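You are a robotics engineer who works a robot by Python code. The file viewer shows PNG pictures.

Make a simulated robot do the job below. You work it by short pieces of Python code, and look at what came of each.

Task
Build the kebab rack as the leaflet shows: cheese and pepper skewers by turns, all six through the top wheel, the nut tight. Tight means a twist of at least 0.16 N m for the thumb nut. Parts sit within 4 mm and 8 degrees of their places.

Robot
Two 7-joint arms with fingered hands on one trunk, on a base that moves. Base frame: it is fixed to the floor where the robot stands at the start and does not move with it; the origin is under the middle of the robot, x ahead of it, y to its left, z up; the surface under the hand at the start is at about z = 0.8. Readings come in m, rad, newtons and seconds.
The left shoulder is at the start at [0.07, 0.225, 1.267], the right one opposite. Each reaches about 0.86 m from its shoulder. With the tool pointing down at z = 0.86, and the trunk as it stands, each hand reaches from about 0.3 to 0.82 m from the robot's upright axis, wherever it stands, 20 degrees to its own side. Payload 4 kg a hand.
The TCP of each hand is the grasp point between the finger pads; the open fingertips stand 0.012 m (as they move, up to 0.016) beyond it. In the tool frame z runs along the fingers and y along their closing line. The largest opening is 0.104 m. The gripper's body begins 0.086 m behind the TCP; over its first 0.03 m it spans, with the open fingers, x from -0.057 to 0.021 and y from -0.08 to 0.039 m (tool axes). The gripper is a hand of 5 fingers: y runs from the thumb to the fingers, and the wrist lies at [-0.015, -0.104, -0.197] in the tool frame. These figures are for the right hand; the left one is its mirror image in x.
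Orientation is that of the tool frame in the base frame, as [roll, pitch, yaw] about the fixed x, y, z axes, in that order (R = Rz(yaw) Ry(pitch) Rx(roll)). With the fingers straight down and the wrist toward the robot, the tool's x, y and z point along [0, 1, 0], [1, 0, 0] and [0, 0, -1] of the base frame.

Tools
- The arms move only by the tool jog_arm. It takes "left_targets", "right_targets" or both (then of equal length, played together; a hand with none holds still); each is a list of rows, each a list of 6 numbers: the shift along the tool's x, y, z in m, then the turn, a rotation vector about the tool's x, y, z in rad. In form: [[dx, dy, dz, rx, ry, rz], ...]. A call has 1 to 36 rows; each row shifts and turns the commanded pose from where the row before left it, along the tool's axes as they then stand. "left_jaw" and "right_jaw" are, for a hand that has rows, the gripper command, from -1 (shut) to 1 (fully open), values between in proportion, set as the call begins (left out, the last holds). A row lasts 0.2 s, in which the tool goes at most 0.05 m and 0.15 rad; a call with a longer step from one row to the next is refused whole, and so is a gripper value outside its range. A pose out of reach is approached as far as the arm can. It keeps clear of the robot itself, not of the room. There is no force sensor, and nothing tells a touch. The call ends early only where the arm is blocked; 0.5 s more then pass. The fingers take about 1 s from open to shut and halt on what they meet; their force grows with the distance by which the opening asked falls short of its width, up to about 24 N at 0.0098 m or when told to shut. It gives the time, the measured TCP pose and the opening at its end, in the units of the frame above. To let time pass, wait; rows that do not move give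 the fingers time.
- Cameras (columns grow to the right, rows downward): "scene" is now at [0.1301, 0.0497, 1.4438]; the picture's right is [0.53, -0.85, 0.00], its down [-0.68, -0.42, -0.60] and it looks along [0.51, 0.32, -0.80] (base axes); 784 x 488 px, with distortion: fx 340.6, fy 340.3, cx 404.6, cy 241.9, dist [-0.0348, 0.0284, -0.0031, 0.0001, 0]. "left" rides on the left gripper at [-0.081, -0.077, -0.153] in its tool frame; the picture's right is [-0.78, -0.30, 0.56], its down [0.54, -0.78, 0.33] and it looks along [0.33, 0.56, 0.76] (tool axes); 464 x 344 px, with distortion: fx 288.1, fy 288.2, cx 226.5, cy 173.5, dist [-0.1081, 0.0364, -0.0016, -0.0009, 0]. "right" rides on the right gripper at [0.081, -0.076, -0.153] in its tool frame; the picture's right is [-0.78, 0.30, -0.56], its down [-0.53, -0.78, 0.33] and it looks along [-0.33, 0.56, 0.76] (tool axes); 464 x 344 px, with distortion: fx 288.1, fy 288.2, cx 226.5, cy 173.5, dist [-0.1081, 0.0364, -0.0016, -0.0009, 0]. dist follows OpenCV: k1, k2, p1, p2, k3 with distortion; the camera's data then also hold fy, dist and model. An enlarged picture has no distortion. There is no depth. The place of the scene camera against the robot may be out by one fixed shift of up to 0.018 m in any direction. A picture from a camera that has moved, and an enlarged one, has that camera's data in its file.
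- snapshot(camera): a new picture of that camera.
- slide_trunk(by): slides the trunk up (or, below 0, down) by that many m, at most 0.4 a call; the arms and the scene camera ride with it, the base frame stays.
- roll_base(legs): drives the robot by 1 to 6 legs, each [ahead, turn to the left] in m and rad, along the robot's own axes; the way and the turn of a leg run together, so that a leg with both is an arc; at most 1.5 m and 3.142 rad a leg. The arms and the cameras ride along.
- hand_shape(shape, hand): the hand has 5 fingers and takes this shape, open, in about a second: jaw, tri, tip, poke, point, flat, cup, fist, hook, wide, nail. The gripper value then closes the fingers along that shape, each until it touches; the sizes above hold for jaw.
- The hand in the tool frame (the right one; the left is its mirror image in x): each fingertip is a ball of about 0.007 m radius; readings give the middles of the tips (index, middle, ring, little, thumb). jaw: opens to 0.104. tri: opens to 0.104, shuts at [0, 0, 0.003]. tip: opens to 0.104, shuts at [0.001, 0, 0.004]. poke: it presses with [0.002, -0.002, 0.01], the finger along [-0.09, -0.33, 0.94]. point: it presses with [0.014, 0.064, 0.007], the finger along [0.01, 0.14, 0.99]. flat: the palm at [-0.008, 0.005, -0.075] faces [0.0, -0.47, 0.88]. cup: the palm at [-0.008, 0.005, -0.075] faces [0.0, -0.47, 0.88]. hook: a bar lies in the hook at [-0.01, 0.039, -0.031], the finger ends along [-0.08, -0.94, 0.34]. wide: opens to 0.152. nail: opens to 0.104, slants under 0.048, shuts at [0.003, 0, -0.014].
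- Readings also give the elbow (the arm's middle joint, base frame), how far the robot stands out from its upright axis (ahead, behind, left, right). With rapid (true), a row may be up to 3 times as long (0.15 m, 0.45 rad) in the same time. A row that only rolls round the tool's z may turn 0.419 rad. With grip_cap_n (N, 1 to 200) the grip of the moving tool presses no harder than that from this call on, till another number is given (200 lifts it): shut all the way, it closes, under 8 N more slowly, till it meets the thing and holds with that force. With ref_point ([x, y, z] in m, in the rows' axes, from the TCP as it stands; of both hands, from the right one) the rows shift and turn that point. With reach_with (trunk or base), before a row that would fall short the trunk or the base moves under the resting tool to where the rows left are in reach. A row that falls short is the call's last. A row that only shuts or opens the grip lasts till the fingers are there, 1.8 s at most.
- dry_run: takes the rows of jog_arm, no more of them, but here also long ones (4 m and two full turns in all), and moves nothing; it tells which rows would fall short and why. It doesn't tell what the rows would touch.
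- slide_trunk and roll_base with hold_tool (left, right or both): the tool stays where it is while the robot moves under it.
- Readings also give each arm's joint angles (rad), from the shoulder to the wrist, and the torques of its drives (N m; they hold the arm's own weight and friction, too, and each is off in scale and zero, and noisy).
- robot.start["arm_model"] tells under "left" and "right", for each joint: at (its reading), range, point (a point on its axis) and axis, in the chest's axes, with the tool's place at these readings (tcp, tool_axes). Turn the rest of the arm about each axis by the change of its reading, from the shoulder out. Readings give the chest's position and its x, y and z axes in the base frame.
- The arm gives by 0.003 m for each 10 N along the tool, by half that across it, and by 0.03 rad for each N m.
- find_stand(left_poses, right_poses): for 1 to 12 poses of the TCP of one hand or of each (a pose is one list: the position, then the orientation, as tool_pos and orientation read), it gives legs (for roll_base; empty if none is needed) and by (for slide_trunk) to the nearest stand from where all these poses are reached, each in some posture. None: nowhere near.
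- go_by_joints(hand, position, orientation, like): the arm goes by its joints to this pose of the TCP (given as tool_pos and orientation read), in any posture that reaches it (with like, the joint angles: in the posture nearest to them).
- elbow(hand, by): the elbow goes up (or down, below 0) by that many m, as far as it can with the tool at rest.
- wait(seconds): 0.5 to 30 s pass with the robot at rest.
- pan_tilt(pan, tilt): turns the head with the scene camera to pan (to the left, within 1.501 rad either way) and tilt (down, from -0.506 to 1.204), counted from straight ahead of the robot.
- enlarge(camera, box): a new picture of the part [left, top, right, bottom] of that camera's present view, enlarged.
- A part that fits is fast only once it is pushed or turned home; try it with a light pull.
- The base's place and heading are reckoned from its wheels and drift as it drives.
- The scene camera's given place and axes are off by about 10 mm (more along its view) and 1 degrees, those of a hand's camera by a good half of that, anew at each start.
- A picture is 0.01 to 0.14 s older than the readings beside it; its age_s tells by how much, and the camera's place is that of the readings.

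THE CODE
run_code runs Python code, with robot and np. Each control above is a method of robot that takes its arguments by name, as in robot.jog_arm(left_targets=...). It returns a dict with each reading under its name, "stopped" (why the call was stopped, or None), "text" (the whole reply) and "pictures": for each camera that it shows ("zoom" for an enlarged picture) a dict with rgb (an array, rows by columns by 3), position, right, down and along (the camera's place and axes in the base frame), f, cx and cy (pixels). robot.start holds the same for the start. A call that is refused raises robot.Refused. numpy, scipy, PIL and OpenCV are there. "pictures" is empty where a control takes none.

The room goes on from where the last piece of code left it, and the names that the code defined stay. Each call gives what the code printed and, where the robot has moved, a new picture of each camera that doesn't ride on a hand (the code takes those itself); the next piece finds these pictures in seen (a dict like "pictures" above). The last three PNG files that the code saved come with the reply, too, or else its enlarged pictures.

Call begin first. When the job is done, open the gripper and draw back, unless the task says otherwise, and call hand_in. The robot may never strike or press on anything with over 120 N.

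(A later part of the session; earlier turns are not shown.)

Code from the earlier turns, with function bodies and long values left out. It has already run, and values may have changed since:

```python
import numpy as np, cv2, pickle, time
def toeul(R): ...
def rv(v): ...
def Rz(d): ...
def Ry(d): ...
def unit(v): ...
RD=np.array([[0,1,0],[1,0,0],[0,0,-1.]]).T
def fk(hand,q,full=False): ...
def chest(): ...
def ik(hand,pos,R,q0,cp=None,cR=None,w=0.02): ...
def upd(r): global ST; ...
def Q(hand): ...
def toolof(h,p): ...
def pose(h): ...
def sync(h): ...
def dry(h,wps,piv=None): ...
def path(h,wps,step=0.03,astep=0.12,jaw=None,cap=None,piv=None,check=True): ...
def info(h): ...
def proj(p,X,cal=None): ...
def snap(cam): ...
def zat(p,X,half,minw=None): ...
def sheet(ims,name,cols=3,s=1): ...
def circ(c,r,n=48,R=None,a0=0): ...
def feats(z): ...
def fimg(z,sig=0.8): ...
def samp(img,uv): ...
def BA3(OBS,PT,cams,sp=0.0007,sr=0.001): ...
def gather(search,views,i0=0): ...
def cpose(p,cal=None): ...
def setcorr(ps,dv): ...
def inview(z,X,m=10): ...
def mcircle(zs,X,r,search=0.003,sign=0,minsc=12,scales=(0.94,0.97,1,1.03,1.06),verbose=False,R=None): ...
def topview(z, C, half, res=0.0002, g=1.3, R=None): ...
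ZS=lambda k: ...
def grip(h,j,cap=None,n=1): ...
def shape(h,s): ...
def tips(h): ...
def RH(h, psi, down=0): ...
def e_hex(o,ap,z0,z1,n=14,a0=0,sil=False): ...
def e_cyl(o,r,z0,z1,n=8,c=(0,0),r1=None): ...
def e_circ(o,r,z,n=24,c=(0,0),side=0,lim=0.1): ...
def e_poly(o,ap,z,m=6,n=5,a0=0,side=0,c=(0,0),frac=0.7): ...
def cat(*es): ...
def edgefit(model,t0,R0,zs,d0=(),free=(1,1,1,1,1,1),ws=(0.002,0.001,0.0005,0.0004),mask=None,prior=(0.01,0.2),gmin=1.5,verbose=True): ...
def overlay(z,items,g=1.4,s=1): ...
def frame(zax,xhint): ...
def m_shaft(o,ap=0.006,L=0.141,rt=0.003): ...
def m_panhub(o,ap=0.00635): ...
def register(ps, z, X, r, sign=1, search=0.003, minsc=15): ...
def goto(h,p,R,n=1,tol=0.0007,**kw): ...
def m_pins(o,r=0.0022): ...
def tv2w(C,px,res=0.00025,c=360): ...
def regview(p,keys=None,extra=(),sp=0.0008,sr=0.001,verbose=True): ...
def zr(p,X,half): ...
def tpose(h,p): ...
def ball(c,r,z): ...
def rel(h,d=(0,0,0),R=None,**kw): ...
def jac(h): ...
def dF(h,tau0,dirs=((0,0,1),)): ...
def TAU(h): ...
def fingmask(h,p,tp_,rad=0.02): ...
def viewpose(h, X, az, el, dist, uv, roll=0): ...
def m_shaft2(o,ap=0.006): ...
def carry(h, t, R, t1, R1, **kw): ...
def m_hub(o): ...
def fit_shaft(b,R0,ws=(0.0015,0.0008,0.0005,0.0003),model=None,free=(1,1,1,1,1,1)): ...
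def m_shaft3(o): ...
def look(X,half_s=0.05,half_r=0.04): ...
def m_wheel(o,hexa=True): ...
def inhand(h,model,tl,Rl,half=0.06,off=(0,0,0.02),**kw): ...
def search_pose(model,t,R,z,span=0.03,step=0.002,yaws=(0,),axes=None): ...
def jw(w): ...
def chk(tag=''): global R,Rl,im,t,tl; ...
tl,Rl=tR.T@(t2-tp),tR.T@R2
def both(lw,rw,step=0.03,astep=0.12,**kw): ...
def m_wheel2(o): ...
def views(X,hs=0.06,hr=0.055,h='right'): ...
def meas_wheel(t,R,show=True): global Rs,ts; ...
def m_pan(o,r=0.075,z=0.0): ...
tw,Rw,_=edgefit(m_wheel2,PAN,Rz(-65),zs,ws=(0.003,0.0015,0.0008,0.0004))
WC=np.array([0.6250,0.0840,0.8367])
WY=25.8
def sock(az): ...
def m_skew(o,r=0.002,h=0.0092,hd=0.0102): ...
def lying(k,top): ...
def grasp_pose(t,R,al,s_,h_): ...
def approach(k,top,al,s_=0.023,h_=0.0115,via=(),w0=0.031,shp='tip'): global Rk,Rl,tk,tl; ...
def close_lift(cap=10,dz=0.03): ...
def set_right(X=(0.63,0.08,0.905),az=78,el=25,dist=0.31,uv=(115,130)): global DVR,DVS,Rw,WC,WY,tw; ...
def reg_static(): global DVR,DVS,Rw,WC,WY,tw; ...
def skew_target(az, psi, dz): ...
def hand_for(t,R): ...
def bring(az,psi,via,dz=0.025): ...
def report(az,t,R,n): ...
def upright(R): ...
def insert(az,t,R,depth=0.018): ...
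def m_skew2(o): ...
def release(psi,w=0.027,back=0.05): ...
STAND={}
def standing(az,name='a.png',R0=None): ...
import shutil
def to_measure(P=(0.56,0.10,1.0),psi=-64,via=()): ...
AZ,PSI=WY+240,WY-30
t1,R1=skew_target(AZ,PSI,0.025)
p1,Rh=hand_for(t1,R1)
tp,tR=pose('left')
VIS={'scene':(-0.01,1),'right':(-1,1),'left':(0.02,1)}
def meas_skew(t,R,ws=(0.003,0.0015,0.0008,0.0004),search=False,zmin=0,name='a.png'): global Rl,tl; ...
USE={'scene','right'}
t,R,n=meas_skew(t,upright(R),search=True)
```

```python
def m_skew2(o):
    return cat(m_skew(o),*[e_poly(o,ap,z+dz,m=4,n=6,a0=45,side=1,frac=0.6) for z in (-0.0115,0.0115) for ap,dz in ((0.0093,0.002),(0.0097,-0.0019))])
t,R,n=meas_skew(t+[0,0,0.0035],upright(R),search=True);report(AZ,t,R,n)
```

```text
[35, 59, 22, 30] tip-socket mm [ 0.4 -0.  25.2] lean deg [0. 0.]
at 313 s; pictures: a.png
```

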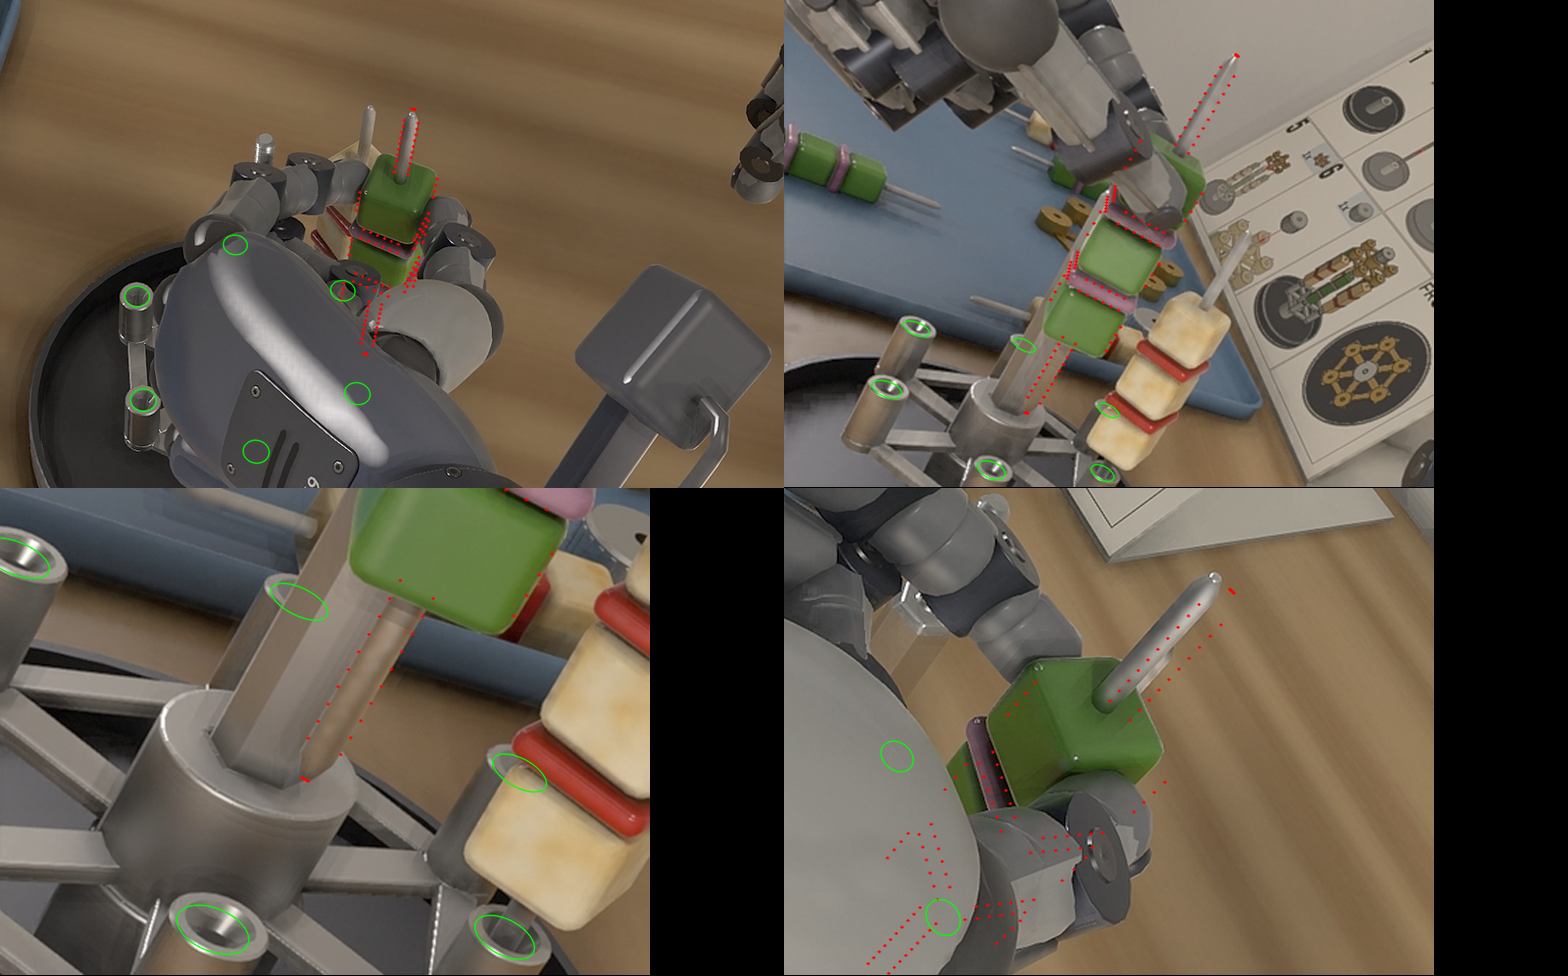

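```python
t,R=insert(AZ,t,R,depth=0.0195)
```

```text
[25, 50, 19, 28] tip-socket mm [-1.9 -3.2  7.9] lean deg [0.7 1.8]
[22, 40, 26, 24] tip-socket mm [ 0.4 -0.5  2.8] lean deg [-0.   0.3]
f 0.3 [29, 51, 24, 29] tip-socket mm [ 1.5  2.1 -2.3] lean deg [-0.6 -1.2]
f 0.2 [37, 46, 24, 27] tip-socket mm [ 0.4  0.7 -6.4] lean deg [-0.6 -0.8]
f 0.2 [35, 44, 21, 31] tip-socket mm [  0.4   0.4 -10.2] lean deg [-0.6 -0.3]
f 0.1 [33, 49, 13, 29] tip-socket mm [  0.8   0.8 -14.2] lean deg [-0.5 -0.8]
f 0.0 [34, 44, 12, 27] tip-socket mm [  1.2   0.9 -18.2] lean deg [-0.7 -0.6]
f -0.0 [36, 43, 15, 34] tip-socket mm [  0.8   0.9 -19.2] lean deg [-0.2 -0.7]
at 318 s; pictures: scene, a.png
```

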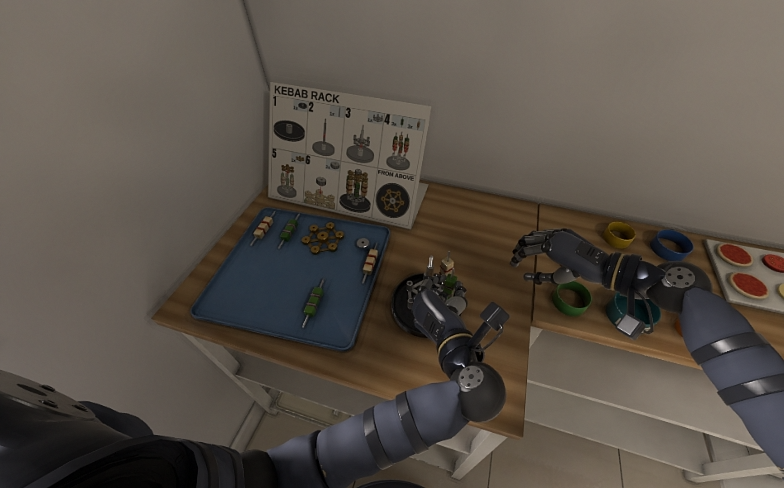

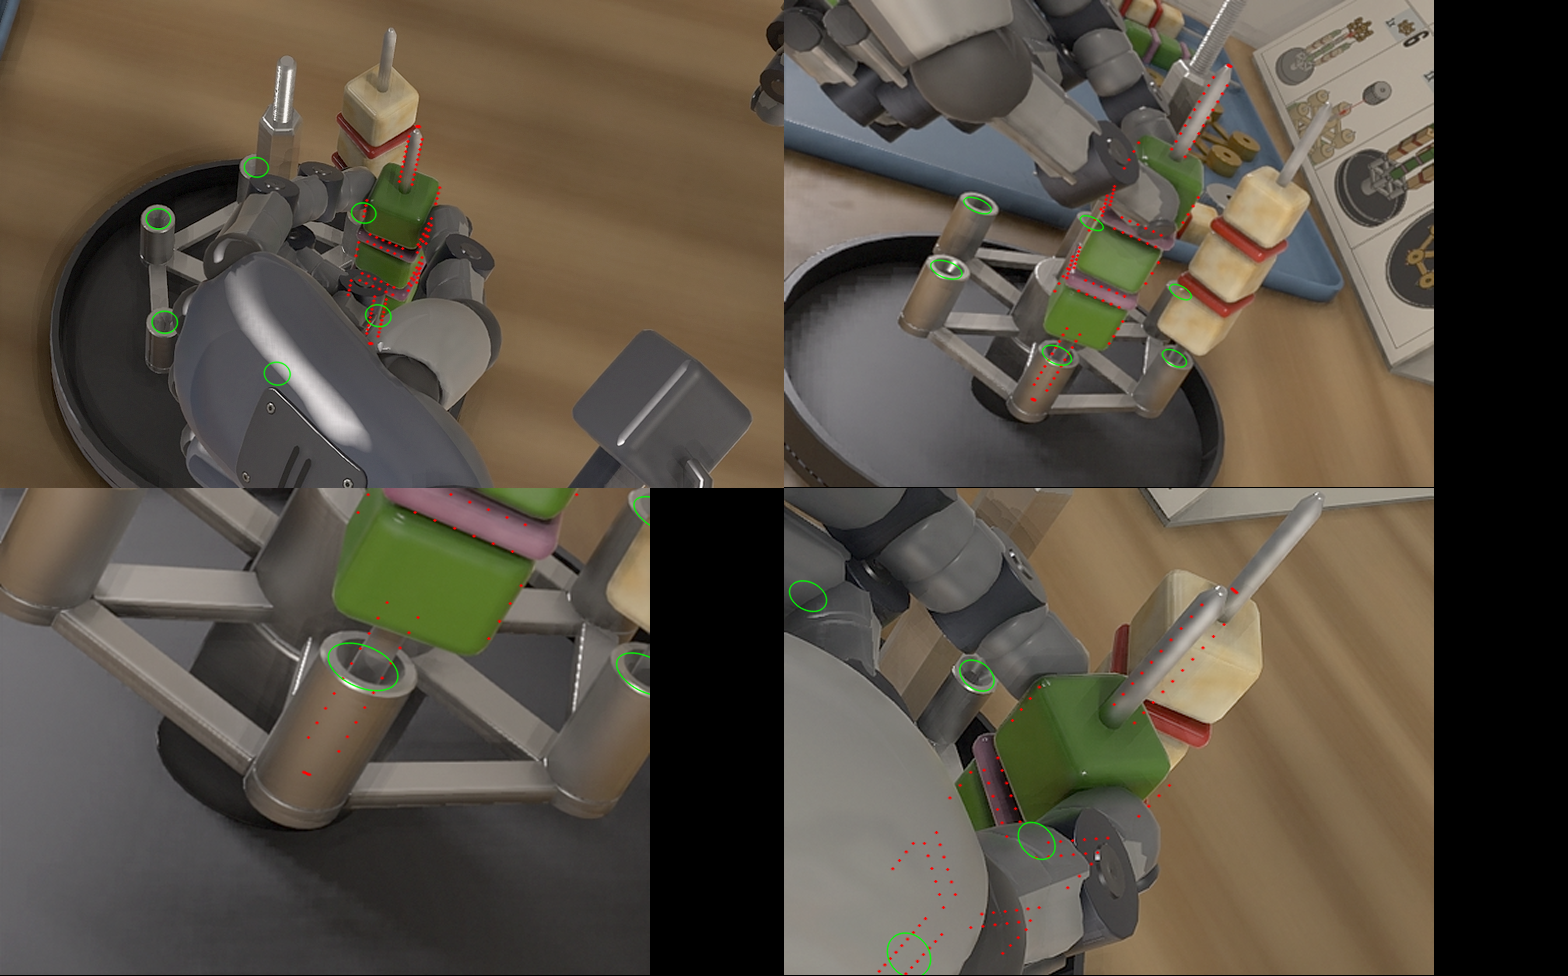

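```python
release(PSI,back=0.04);info('left')
path('left',[([0.55,0.20,1.03],RH('left',-70,35))]);reg_static();standing(AZ,'b.png');standing(WY+300,'c.png')
approach('g2',-1,25,via=[([0.54,0.28,0.97],Rz(-75)@RD@Ry(10))])
```

```text
left pos [0.5457 0.0496 1.0198] err mm [-0.81  2.12  0.62] deg [-0.06  0.11  0.07] w 0.0297 elbow [0.1773, 0.1623, 0.9403] q [-0.05  0.01 -0.88  2.17 -1.3  -1.67  2.28] chest [0.1094, -0.0513, 1.2679] out [0.637, 0.27, 0.308, 0.458]
Traceback (most recent call last):
  File "code81", line 2, in <module>
    path('left',[([0.55,0.20,1.03],RH('left',-70,35))]);reg_static();standing(AZ,'b.png');standing(WY+300,'c.png')
    ~~~~^^^^^^^^^^^^^^^^^^^^^^^^^^^^^^^^^^^^^^^^^^^^^^^
RuntimeError: dry run: left hand would fall short: row 2, 3, 4 (row 2: joint 4 at its end (1 is at the shoulder); short by 0.013 m and 0.105 rad; another posture of the arm reaches the last pose; with reach_with the robot looks for a place from which the rows are in reach)
left fingertips at the last pose, as now bent (base frame): [[0.571, 0.205, 1.027], [0.532, 0.241, 1.05], [0.524, 0.254, 1.041], [0.518, 0.265, 1.036], [0.531, 0.192, 1.029]]
at 323 s; pictures: scene
```

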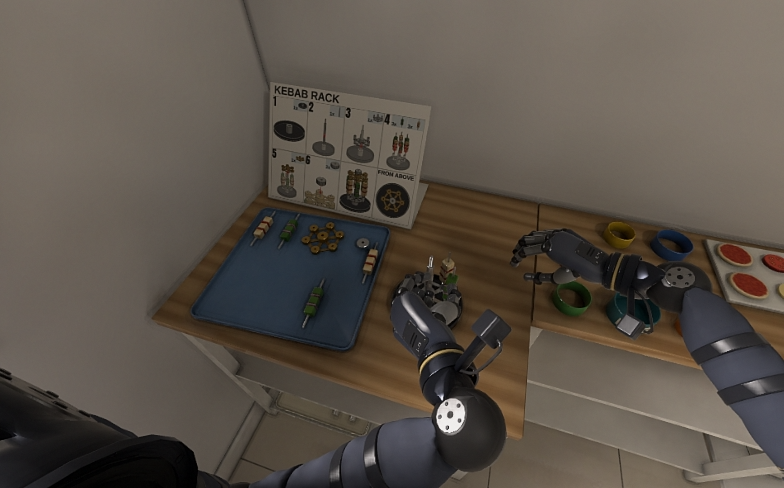

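```python
path('left',[([0.56,0.05,1.06],None),([0.62,0.15,1.06],RH('left',-60,25)),([0.60,0.26,1.02],RH('left',-80,40))]);info('left');reg_static();standing(AZ,'b.png');standing(WY+300,'c.png')
approach('g2',-1,25,via=[([0.55,0.29,0.96],Rz(-75)@RD@Ry(10))])
```

```text
left pos [0.601  0.2607 1.0194] err mm [ 1.02  0.71 -0.61] deg [0.21 0.41 0.17] w 0.0297 elbow [0.2017, 0.5021, 1.251] q [ 0.3   1.54 -0.7   1.96  2.08 -0.25  0.32] chest [0.1096, -0.0509, 1.2682] out [0.637, 0.27, 0.619, 0.457]
reg scene ['nut', 'tb4', 'tb5'] [-0.02 -0.25  0.07 -0.15  0.   -0.11] cost 0.3
reg right ['tb0', 'tb5'] [ 0.29 -0.52 -0.88 -0.77  0.03 -0.54] cost 1.6
edgefit [('scene', 165, 83, 0.2), ('right', 175, 94, 0.18)]
wheel [0.6252 0.0842 0.8367] 25.98527662551372
az 266 63 tip-socket [ -2.7  -1.  -22.1] top off [ 0.5 -2.7] roll 6.6
az 326 76 tip-socket [ -1.   -0.1 -19.7] top off [-0.8 -0.8] roll 2.9
hover 0.58 28 [ 1.  -1.1  0. ]
down f 0.2 31 tips in skewer frame [[-0.1, -22.8, 22.4], [1.6, 22.3, 22.7]]
left pos [0.5067 0.3003 0.8164] err mm [-0.47 -0.23 -0.89] deg [ 0.14 -0.37 -0.17] w 0.0326 elbow [0.2001, 0.498, 1.1955] q [ 0.15  1.41 -0.92  1.87  1.97 -0.26 -1.73] chest [0.1104, -0.0503, 1.2662] out [0.637, 0.27, 0.616, 0.458]
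at 334 s; pictures: scene, b.png, c.png, a.png
```

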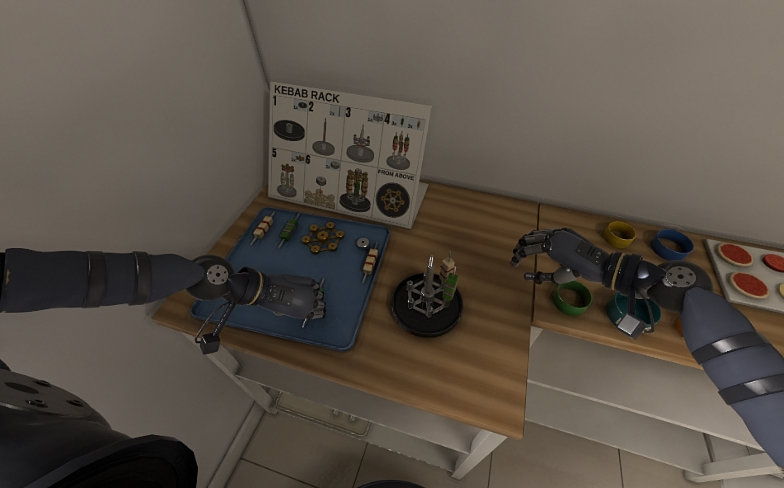

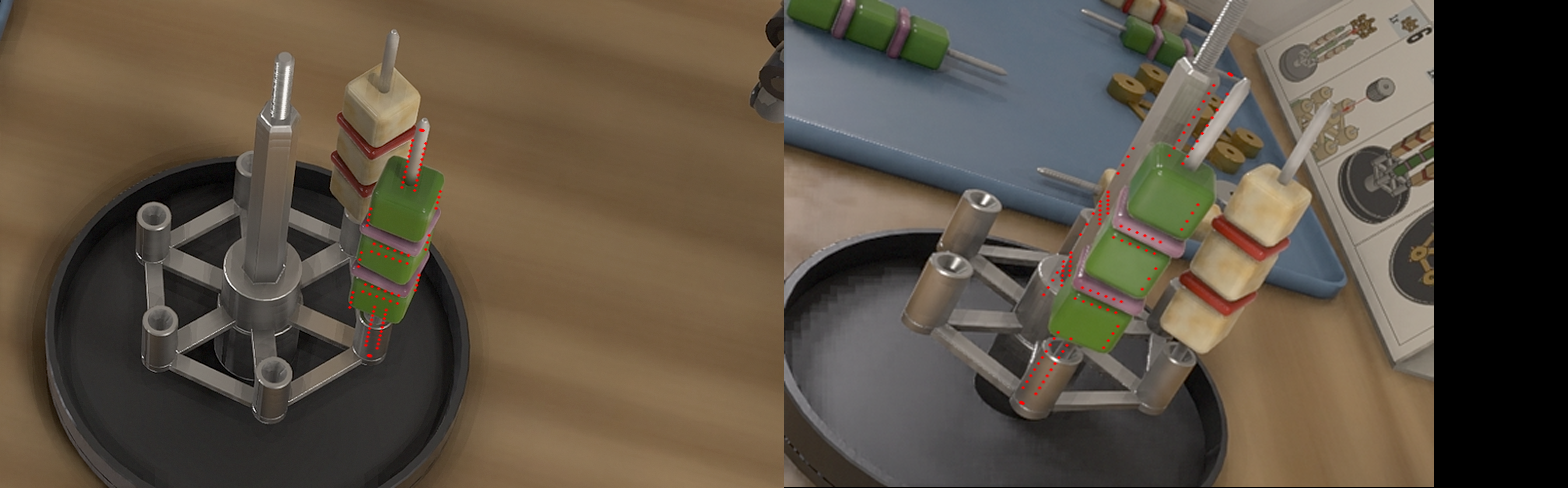

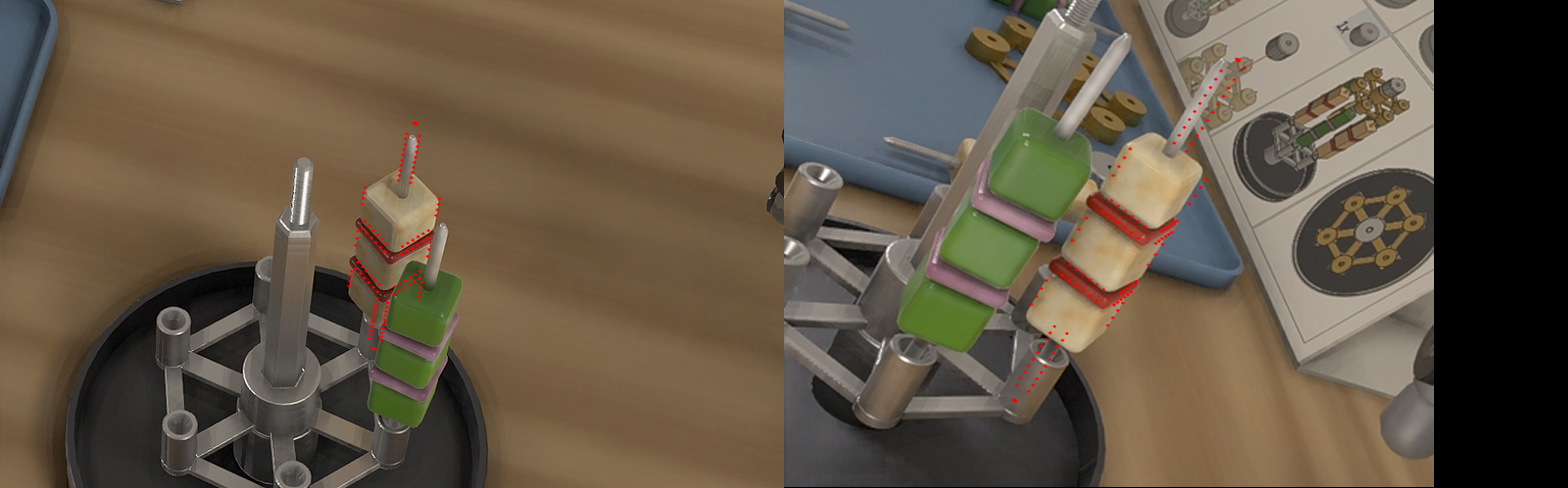

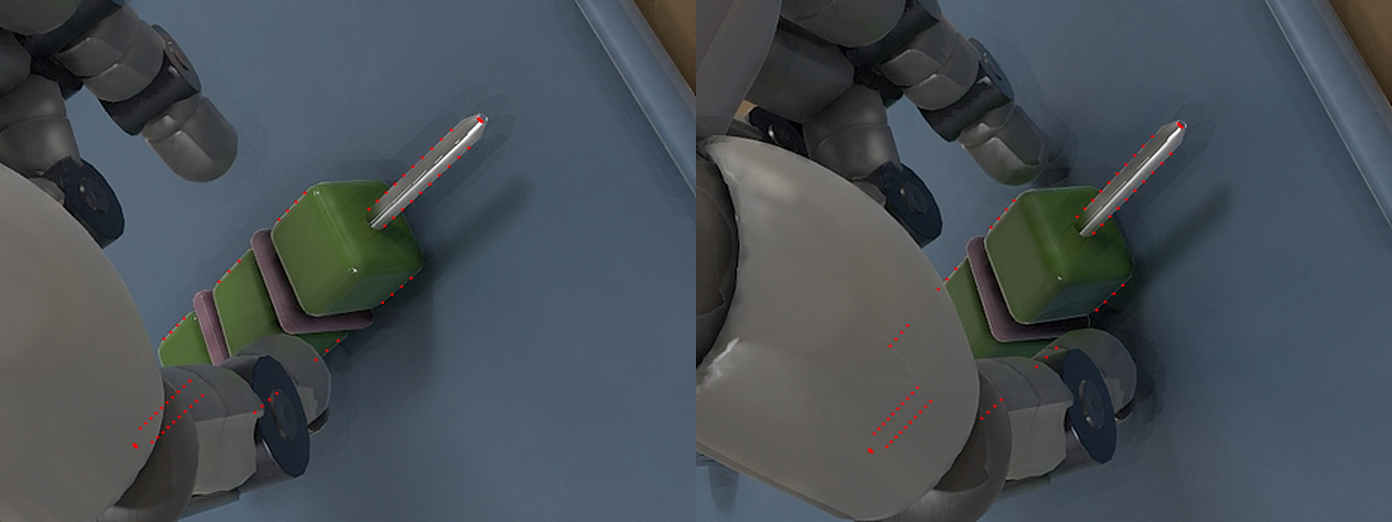

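```python
def grads(z,sig=1.2):
    k='_g%g'%sig
    if k not in z:
        im=fimg(z,sig);z[k]=(cv2.Sobel(im,cv2.CV_32F,1,0,ksize=3)/8,cv2.Sobel(im,cv2.CV_32F,0,1,ksize=3)/8)
    return z[k]
def mscore(model,t,R,zs,mask=None,sig=1.2):
    S_=0
    for z in zs:
        Pl,T,Vv=model(R.T@(cpose(z)[0]-t));P=Pl@R.T+t;T=T@R.T
        if mask is not None: Vv=Vv&mask(z,P,Pl)
        P=P[Vv];T=T[Vv]
        if len(P)==0: continue
        uv=proj(z,P);tt=proj(z,P+T*2e-4)-uv;N=np.c_[tt[:,1],-tt[:,0]];N/=np.linalg.norm(N,axis=1)[:,None]+1e-12
        gx,gy=grads(z,sig);H,W=z['rgb'].shape[:2];ok=(uv[:,0]>1)&(uv[:,0]<W-2)&(uv[:,1]>1)&(uv[:,1]<H-2);uv=np.clip(uv,-5,3000)
        S_+=(np.tanh(np.linalg.norm(samp(gx,uv)*N[:,0:1]+samp(gy,uv)*N[:,1:2],axis=1)/8)*ok).sum()
    return S_
def occluders(skip=None):
    oc=[(WC[:2],0.0078,0.84,0.948),(WC[:2],0.004,0.947,0.976),(WC[:2],0.014,0.836,0.861)]
    for k,(t,R) in STAND.items():
        if skip is not None and abs((k-skip+180)%360-180)<15: continue
        oc+=[(t[:2],0.0135,0.870,0.936),((t+R[:,2]*0.05)[:2],0.0035,0.935,0.967),(sock(k)[:2],0.0065,0.836,0.872)]
    return oc
def unocc(z,P,oc):
    o=cpose(z)[0];D=o-P;ok=np.ones(len(P),bool);a=(D[:,:2]**2).sum(1)
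    for c,r,z0,z1 in oc:
        E=P[:,:2]-c;b=(E*D[:,:2]).sum(1);disc=b*b-a*((E**2).sum(1)-r*r);sq=np.sqrt(np.maximum(disc,0));s0=np.maximum((-b-sq)/a,0);s1=(-b+sq)/a
        za_=P[:,2]+s0*D[:,2];zb_=P[:,2]+s1*D[:,2]
        ok&=~((disc>0)&(s1>0)&(np.maximum(za_,zb_)>z0)&(np.minimum(za_,zb_)<z1))
    return ok
def standing(az,name='a.png',extra=()):
    b=sock(az)-[0,0,0.021];t=b+[0,0,0.063];oc=occluders(az%360);m=lambda z,P,Pl:(P[:,2]>0.865)&unocc(z,P,oc)
    s,r_,za,zb=views(t,0.07,0.065);zd=zr(r_,t+[0,0,0.035],0.035);ex=[zr(p,t+[0,0,0.01],0.055) for p in extra];best=(-1,)
    for dx in np.arange(-7,7.1,1):
        for dy in np.arange(-7,7.1,1):
            R=frame([dx,dy,126],Rz(az)[:,0]);sc=mscore(m_skew2,b+R[:,2]*0.063,R,[za,zb]+ex,m,1.8)
            if sc>best[0]:best=(sc,b+R[:,2]*0.063,R)
    _,t,R=best
    t,R,_=edgefit(m_skew2,t,R,[za,zb,zd]+ex,ws=(0.001,0.0006,0.0004),verbose=False,mask=m)
    roll=(np.degrees(np.arctan2(R[1,0],R[0,0]))-az+45)%90-45
    print('az %.0f'%(az%360),FITN,'tip-socket',((t-R[:,2]*0.063-sock(az))*1000).round(1),'top off',((t+R[:,2]*0.063-sock(az))[:2]*1000).round(1),'roll %.1f'%roll)
    for k in list(STAND):
        if abs((k-az+180)%360-180)<15: del STAND[k]
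    STAND[round(az%360)]=(t,R)
    ims=[overlay(za,[(m_skew2,t,R)]),overlay(zb,[(m_skew2,t,R)],s=1.4)]+[overlay(z,[(m_skew2,t,R)],s=1.4) for z in ex]
    if name: sheet(ims,name,2)
    return ims
close_lift();shutil.copy('a.png','c.png')
sheet(standing(WY+240,None)+standing(WY+300,None),'b.png',2)
VIS={'scene':(-1,1),'right':(-1,1),'left':(0.02,1)}
t,R=to_measure((0.565,0.13,0.975),via=[([0.56,0.26,0.98],RH('left',-85,55))])
```

```text
width 0.0186 0.0186 [[-0.2, 13.9, 3.6], [-0.5, -15.9, 2.6]]
az 266 126 tip-socket [ -0.8   0.3 -20.8] top off [ 5.3 -2.2] roll 1.6
az 326 126 tip-socket [  0.4   0.2 -21.1] top off [-3.8 -1.3] roll 1.3
left pos [0.5652 0.1357 1.0008] err mm [0.36 1.66 1.86] deg [-0.32 -0.01  0.09] w 0.0185 elbow [0.1794, 0.4754, 1.1347] q [-0.12  1.19 -0.5   2.3  -0.26 -0.46  2.53] chest [0.1106, -0.051, 1.2682] out [0.637, 0.27, 0.606, 0.457]
[41, 51, 22] [0.5672 0.1324 0.9778] [0.4 0.7]
at 344 s; pictures: scene, c.png, b.png, a.png
```

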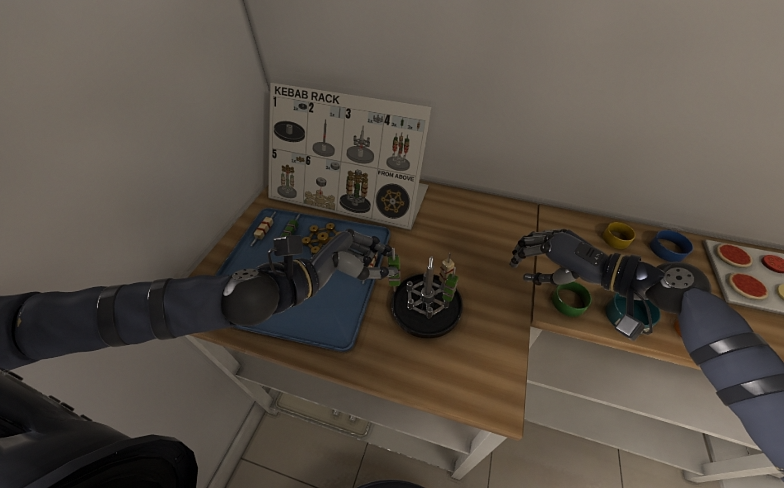

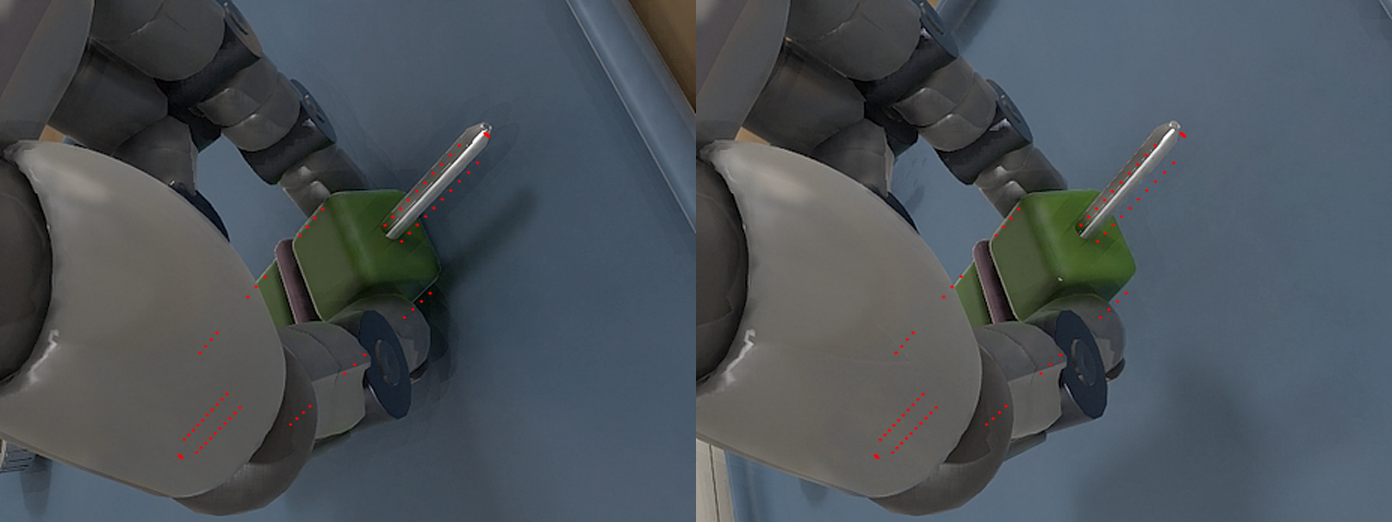

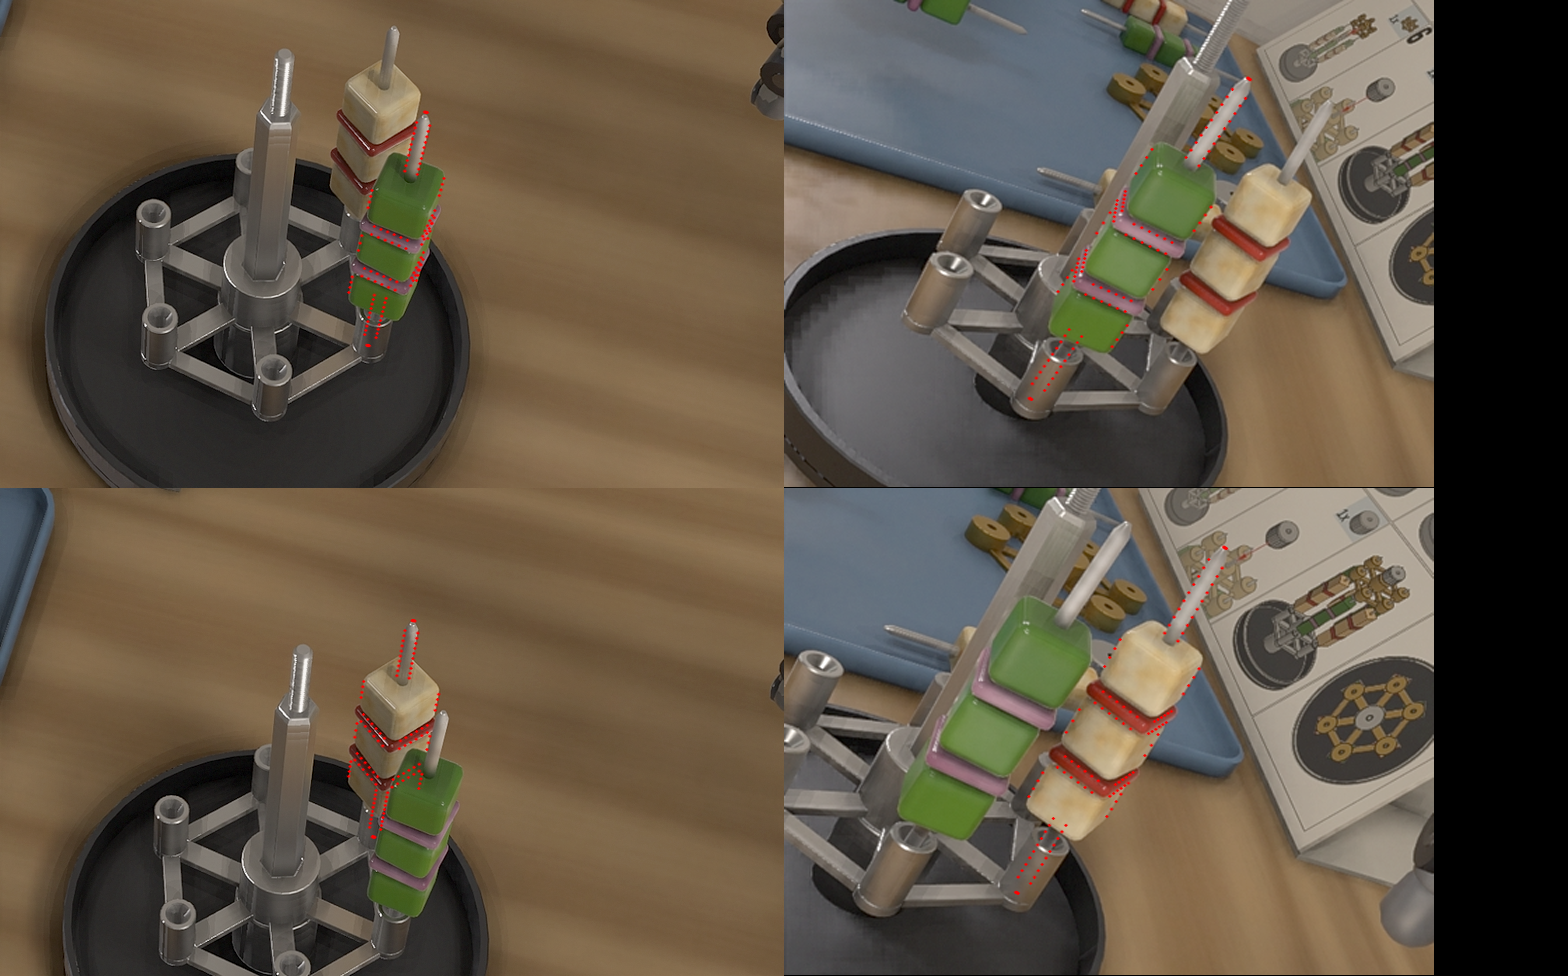

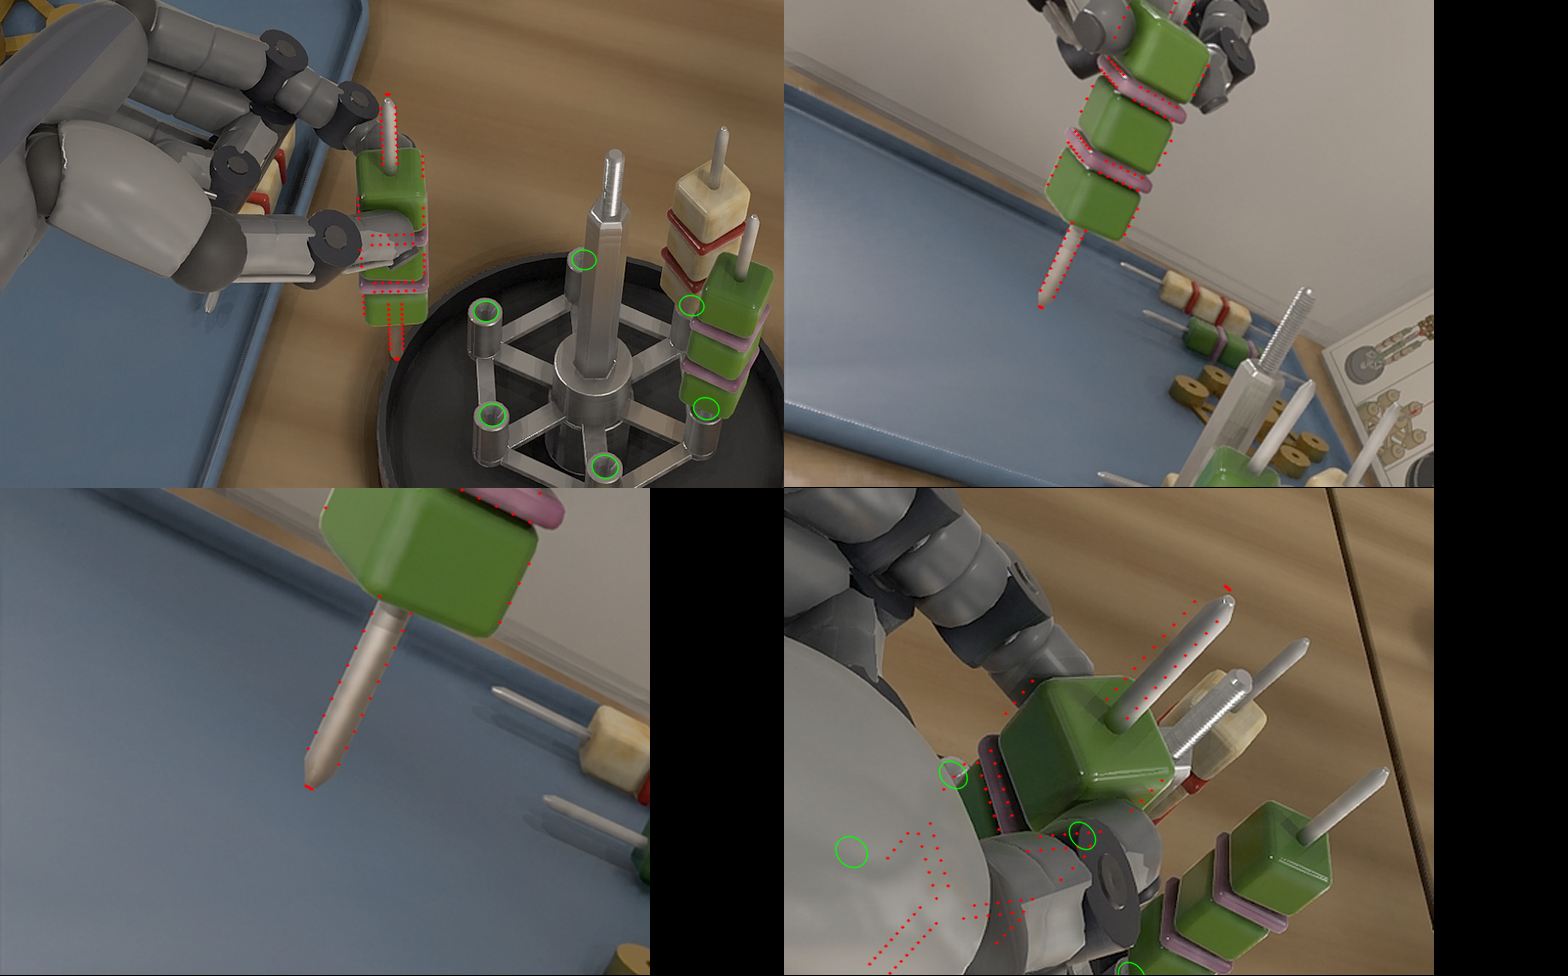

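```python
meas_free=meas_skew
def track_skew(t,R,ws=(0.0012,0.0007,0.0004),zmin=0,name='a.png',span=3,**kw):
    # the skewer keeps its turn in the hand; only its place is fitted
    l_=snap('left');tp,tR=toolof('left',l_);R=tR@Rl;t=(t+tp+tR@tl)/2
    s,r_,za,zb=views(t,0.07,0.065);zc=zr(r_,t-R[:,2]*0.055,0.025);zd=zr(r_,t+R[:,2]*0.04,0.028)
    oc=occluders();m=lambda z,P,Pl:(P[:,2]>0.862)&unocc(z,P,oc)&(Pl[:,2]>VIS[z['cam']][0])
    zs=[z for z in (za,zb,zc,zd) if z is not None];g=np.arange(-span,span+.1,1)*0.001;best=(-1,)
    for dz in g:
        for dx in g:
            for dy in g:
                sc=mscore(m_skew2,t+[dx,dy,dz],R,[za,zb],m,1.6)
                if sc>best[0]:best=(sc,t+[dx,dy,dz])
    t,R,_=edgefit(m_skew2,best[1],R,zs,ws=ws,verbose=False,mask=m,prior=(0.01,0.0008),free=(1,1,1,1,1,0));n=[int((np.abs(r)<0.15).sum()) for r in FITR]
    sk=[circ(sock(a),0.0043) for a in WY+60*np.arange(6)];ims=[]
    for z,s_ in ((za,1),(zb,1.4),(zc,1.4),(zd,1.4)):
        if z is None: continue
        a=overlay(z,[(m_skew2,t,R)],s=s_)
        for c in sk:
            q=proj(z,c)
            if np.abs(q).max()<5000: cv2.polylines(a,[np.round(((q+0.5)*s_-0.5)*16).astype(np.int32)],False,(0,255,0),1,cv2.LINE_AA,4)
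        ims.append(a)
    sheet(ims,name,2);return t,R,n
def over(az,psi,dz=0.02,back=0.05):
    t1,R1=skew_target(az,psi,dz);p1,Rh=hand_for(t1,R1);b=-np.array([np.cos(np.radians(psi)),np.sin(np.radians(psi)),0]);sync('left')
    path('left',[(p1+b*back+[0,0,0.02],Rh),(p1+[0,0,0.01],Rh),(p1,Rh)],step=0.015,astep=0.1);info('left')
    t,R,n=track_skew(t1,R1);report(az,t,R,n);return t,R
upd(robot.elbow(hand='left',by=-0.08))
AZ,PSI=WY,WY-90
t,R=over(AZ,PSI)
```

```text
left pos [0.6618 0.1068 0.9684] err mm [0.96 1.2  1.61] deg [ 0.13 -0.24  0.24] w 0.0174 elbow [0.2171, 0.3795, 1.0098] q [ 0.08  0.7  -0.4   1.98  0.37 -0.5   1.6 ] chest [0.1101, -0.0517, 1.2664] out [0.637, 0.27, 0.512, 0.458]
[38, 40, 11, 30] tip-socket mm [ 0.6 -0.1 19.6] lean deg [-0.2 -0.1]
at 347 s; pictures: scene, a.png
```

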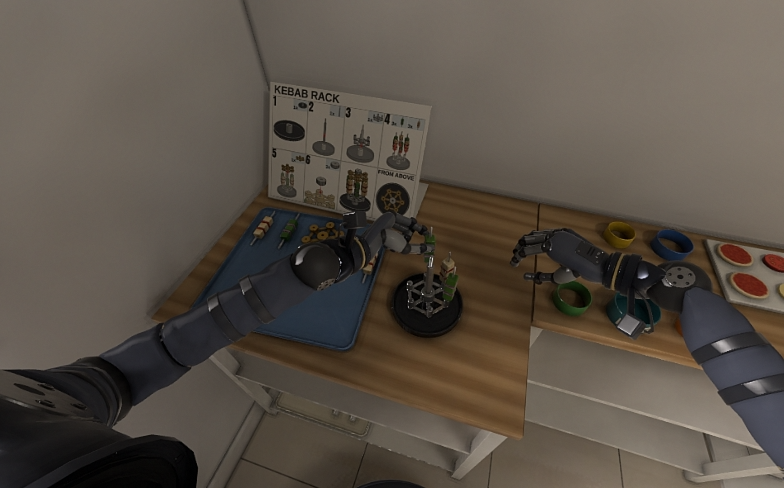

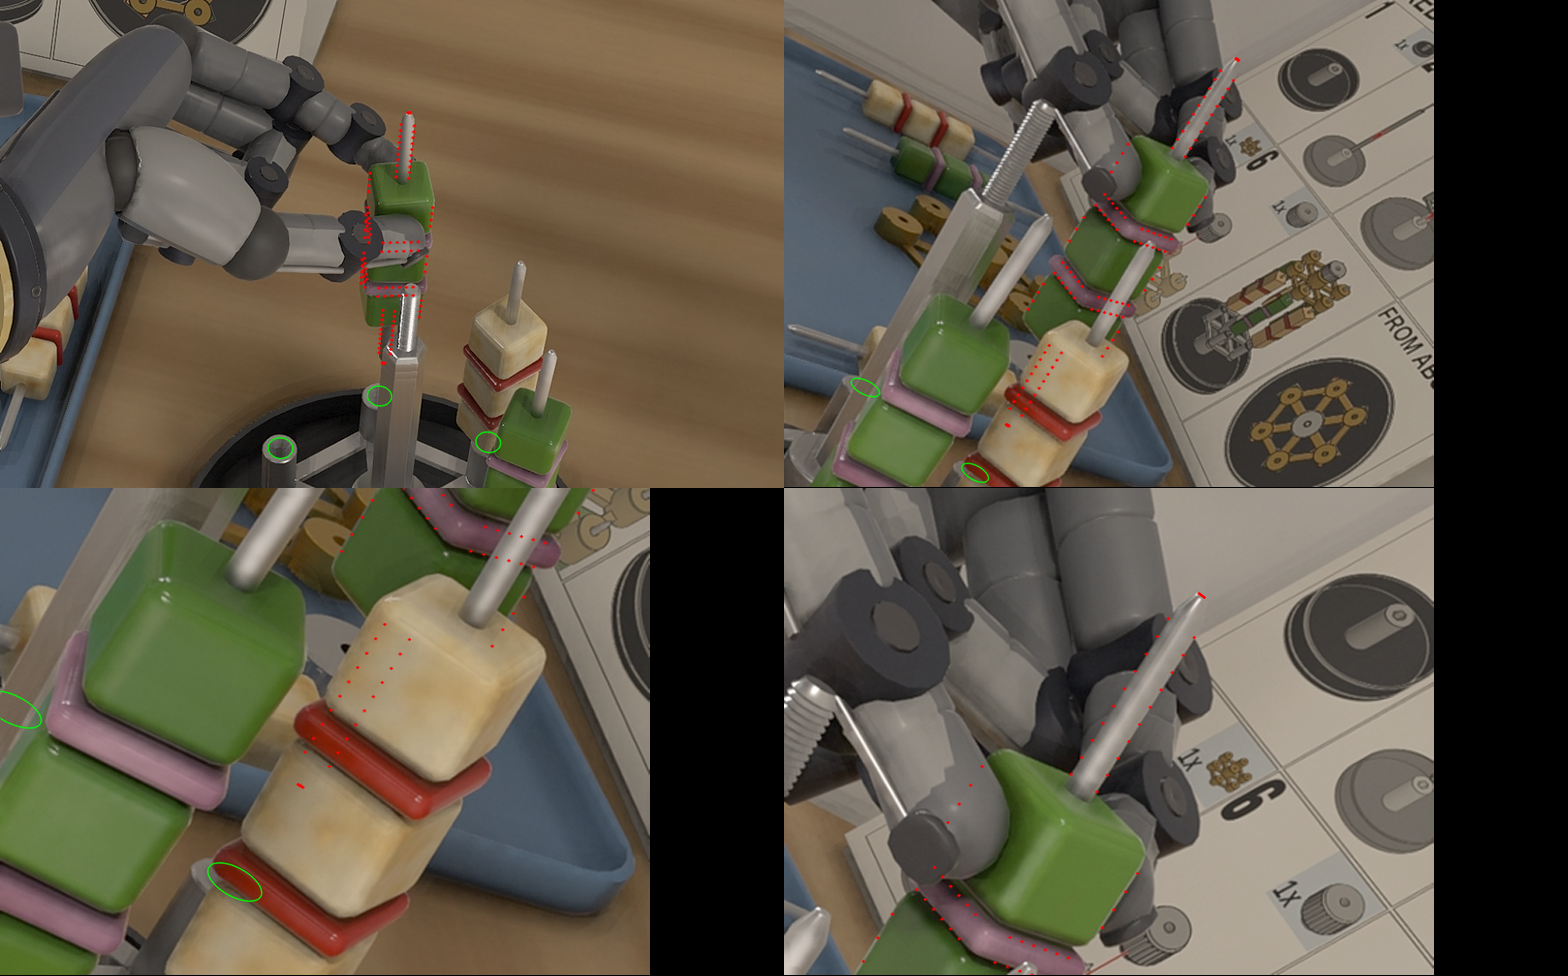

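```python
def refit_wheel():
    global WC,WY,tw,Rw
    s,r_,za,zb=views(WC+[0,0,0.012],0.05,0.05);oc=[o for o in occluders() if o[2]>0.86 or o[1]==0.0078];m=lambda z,P,Pl:unocc(z,P,oc)&((Pl[:,2]<0.023)|(np.hypot(Pl[:,0],Pl[:,1])>0.02))
    a=max(np.arange(-4,4.1,0.5),key=lambda a:mscore(m_wheel2,WC,Rz(WY-30+a),[za,zb],m))
    tw,Rw,_=edgefit(m_wheel2,WC,Rz(WY-30+a),[za,zb],ws=(0.001,0.0006,0.0004),free=(1,1,0,0,0,1),mask=m,verbose=False);WC=tw.copy();WY=np.degrees(toeul(Rw))[2]+30;print('wheel',FITN,WC,round(WY,2))
    return [overlay(za,[(m_wheel2,tw,Rw)]),overlay(zb,[(m_wheel2,tw,Rw)],s=1.4)]
sheet(refit_wheel(),'b.png');AZ=WY
meas_skew=track_skew
t,R=insert(AZ,t,R,depth=0.0195)
```

```text
wheel 74 [0.6246 0.0841 0.8367] 25.97
[36, 37, 3, 28] tip-socket mm [-0.1 -1.1  7.4] lean deg [0.2 0.2]
[40, 35, 2, 40] tip-socket mm [ 0.3 -0.7  2.7] lean deg [-0.3  0.2]
f -0.1 [36, 27, 31] tip-socket mm [-0.   0.6 -2. ] lean deg [-0.2  0.1]
f 0.2 [37, 27, 34] tip-socket mm [ 0.4  0.5 -5.5] lean deg [-0.3  0.1]
f 0.1 [35, 24, 24] tip-socket mm [ 0.2 -0.  -8.5] lean deg [-0.5  0.1]
f 0.1 [28, 27, 25] tip-socket mm [  0.9   1.2 -13.8] lean deg [-0.7 -0.5]
f -0.1 [25, 21, 29] tip-socket mm [ -0.   -0.6 -17.6] lean deg [-0.2 -0.1]
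f 0.1 [23, 23, 27] tip-socket mm [ -0.1  -0.3 -19.3] lean deg [-0.2 -0. ]
at 352 s; pictures: scene, b.png, a.png
```

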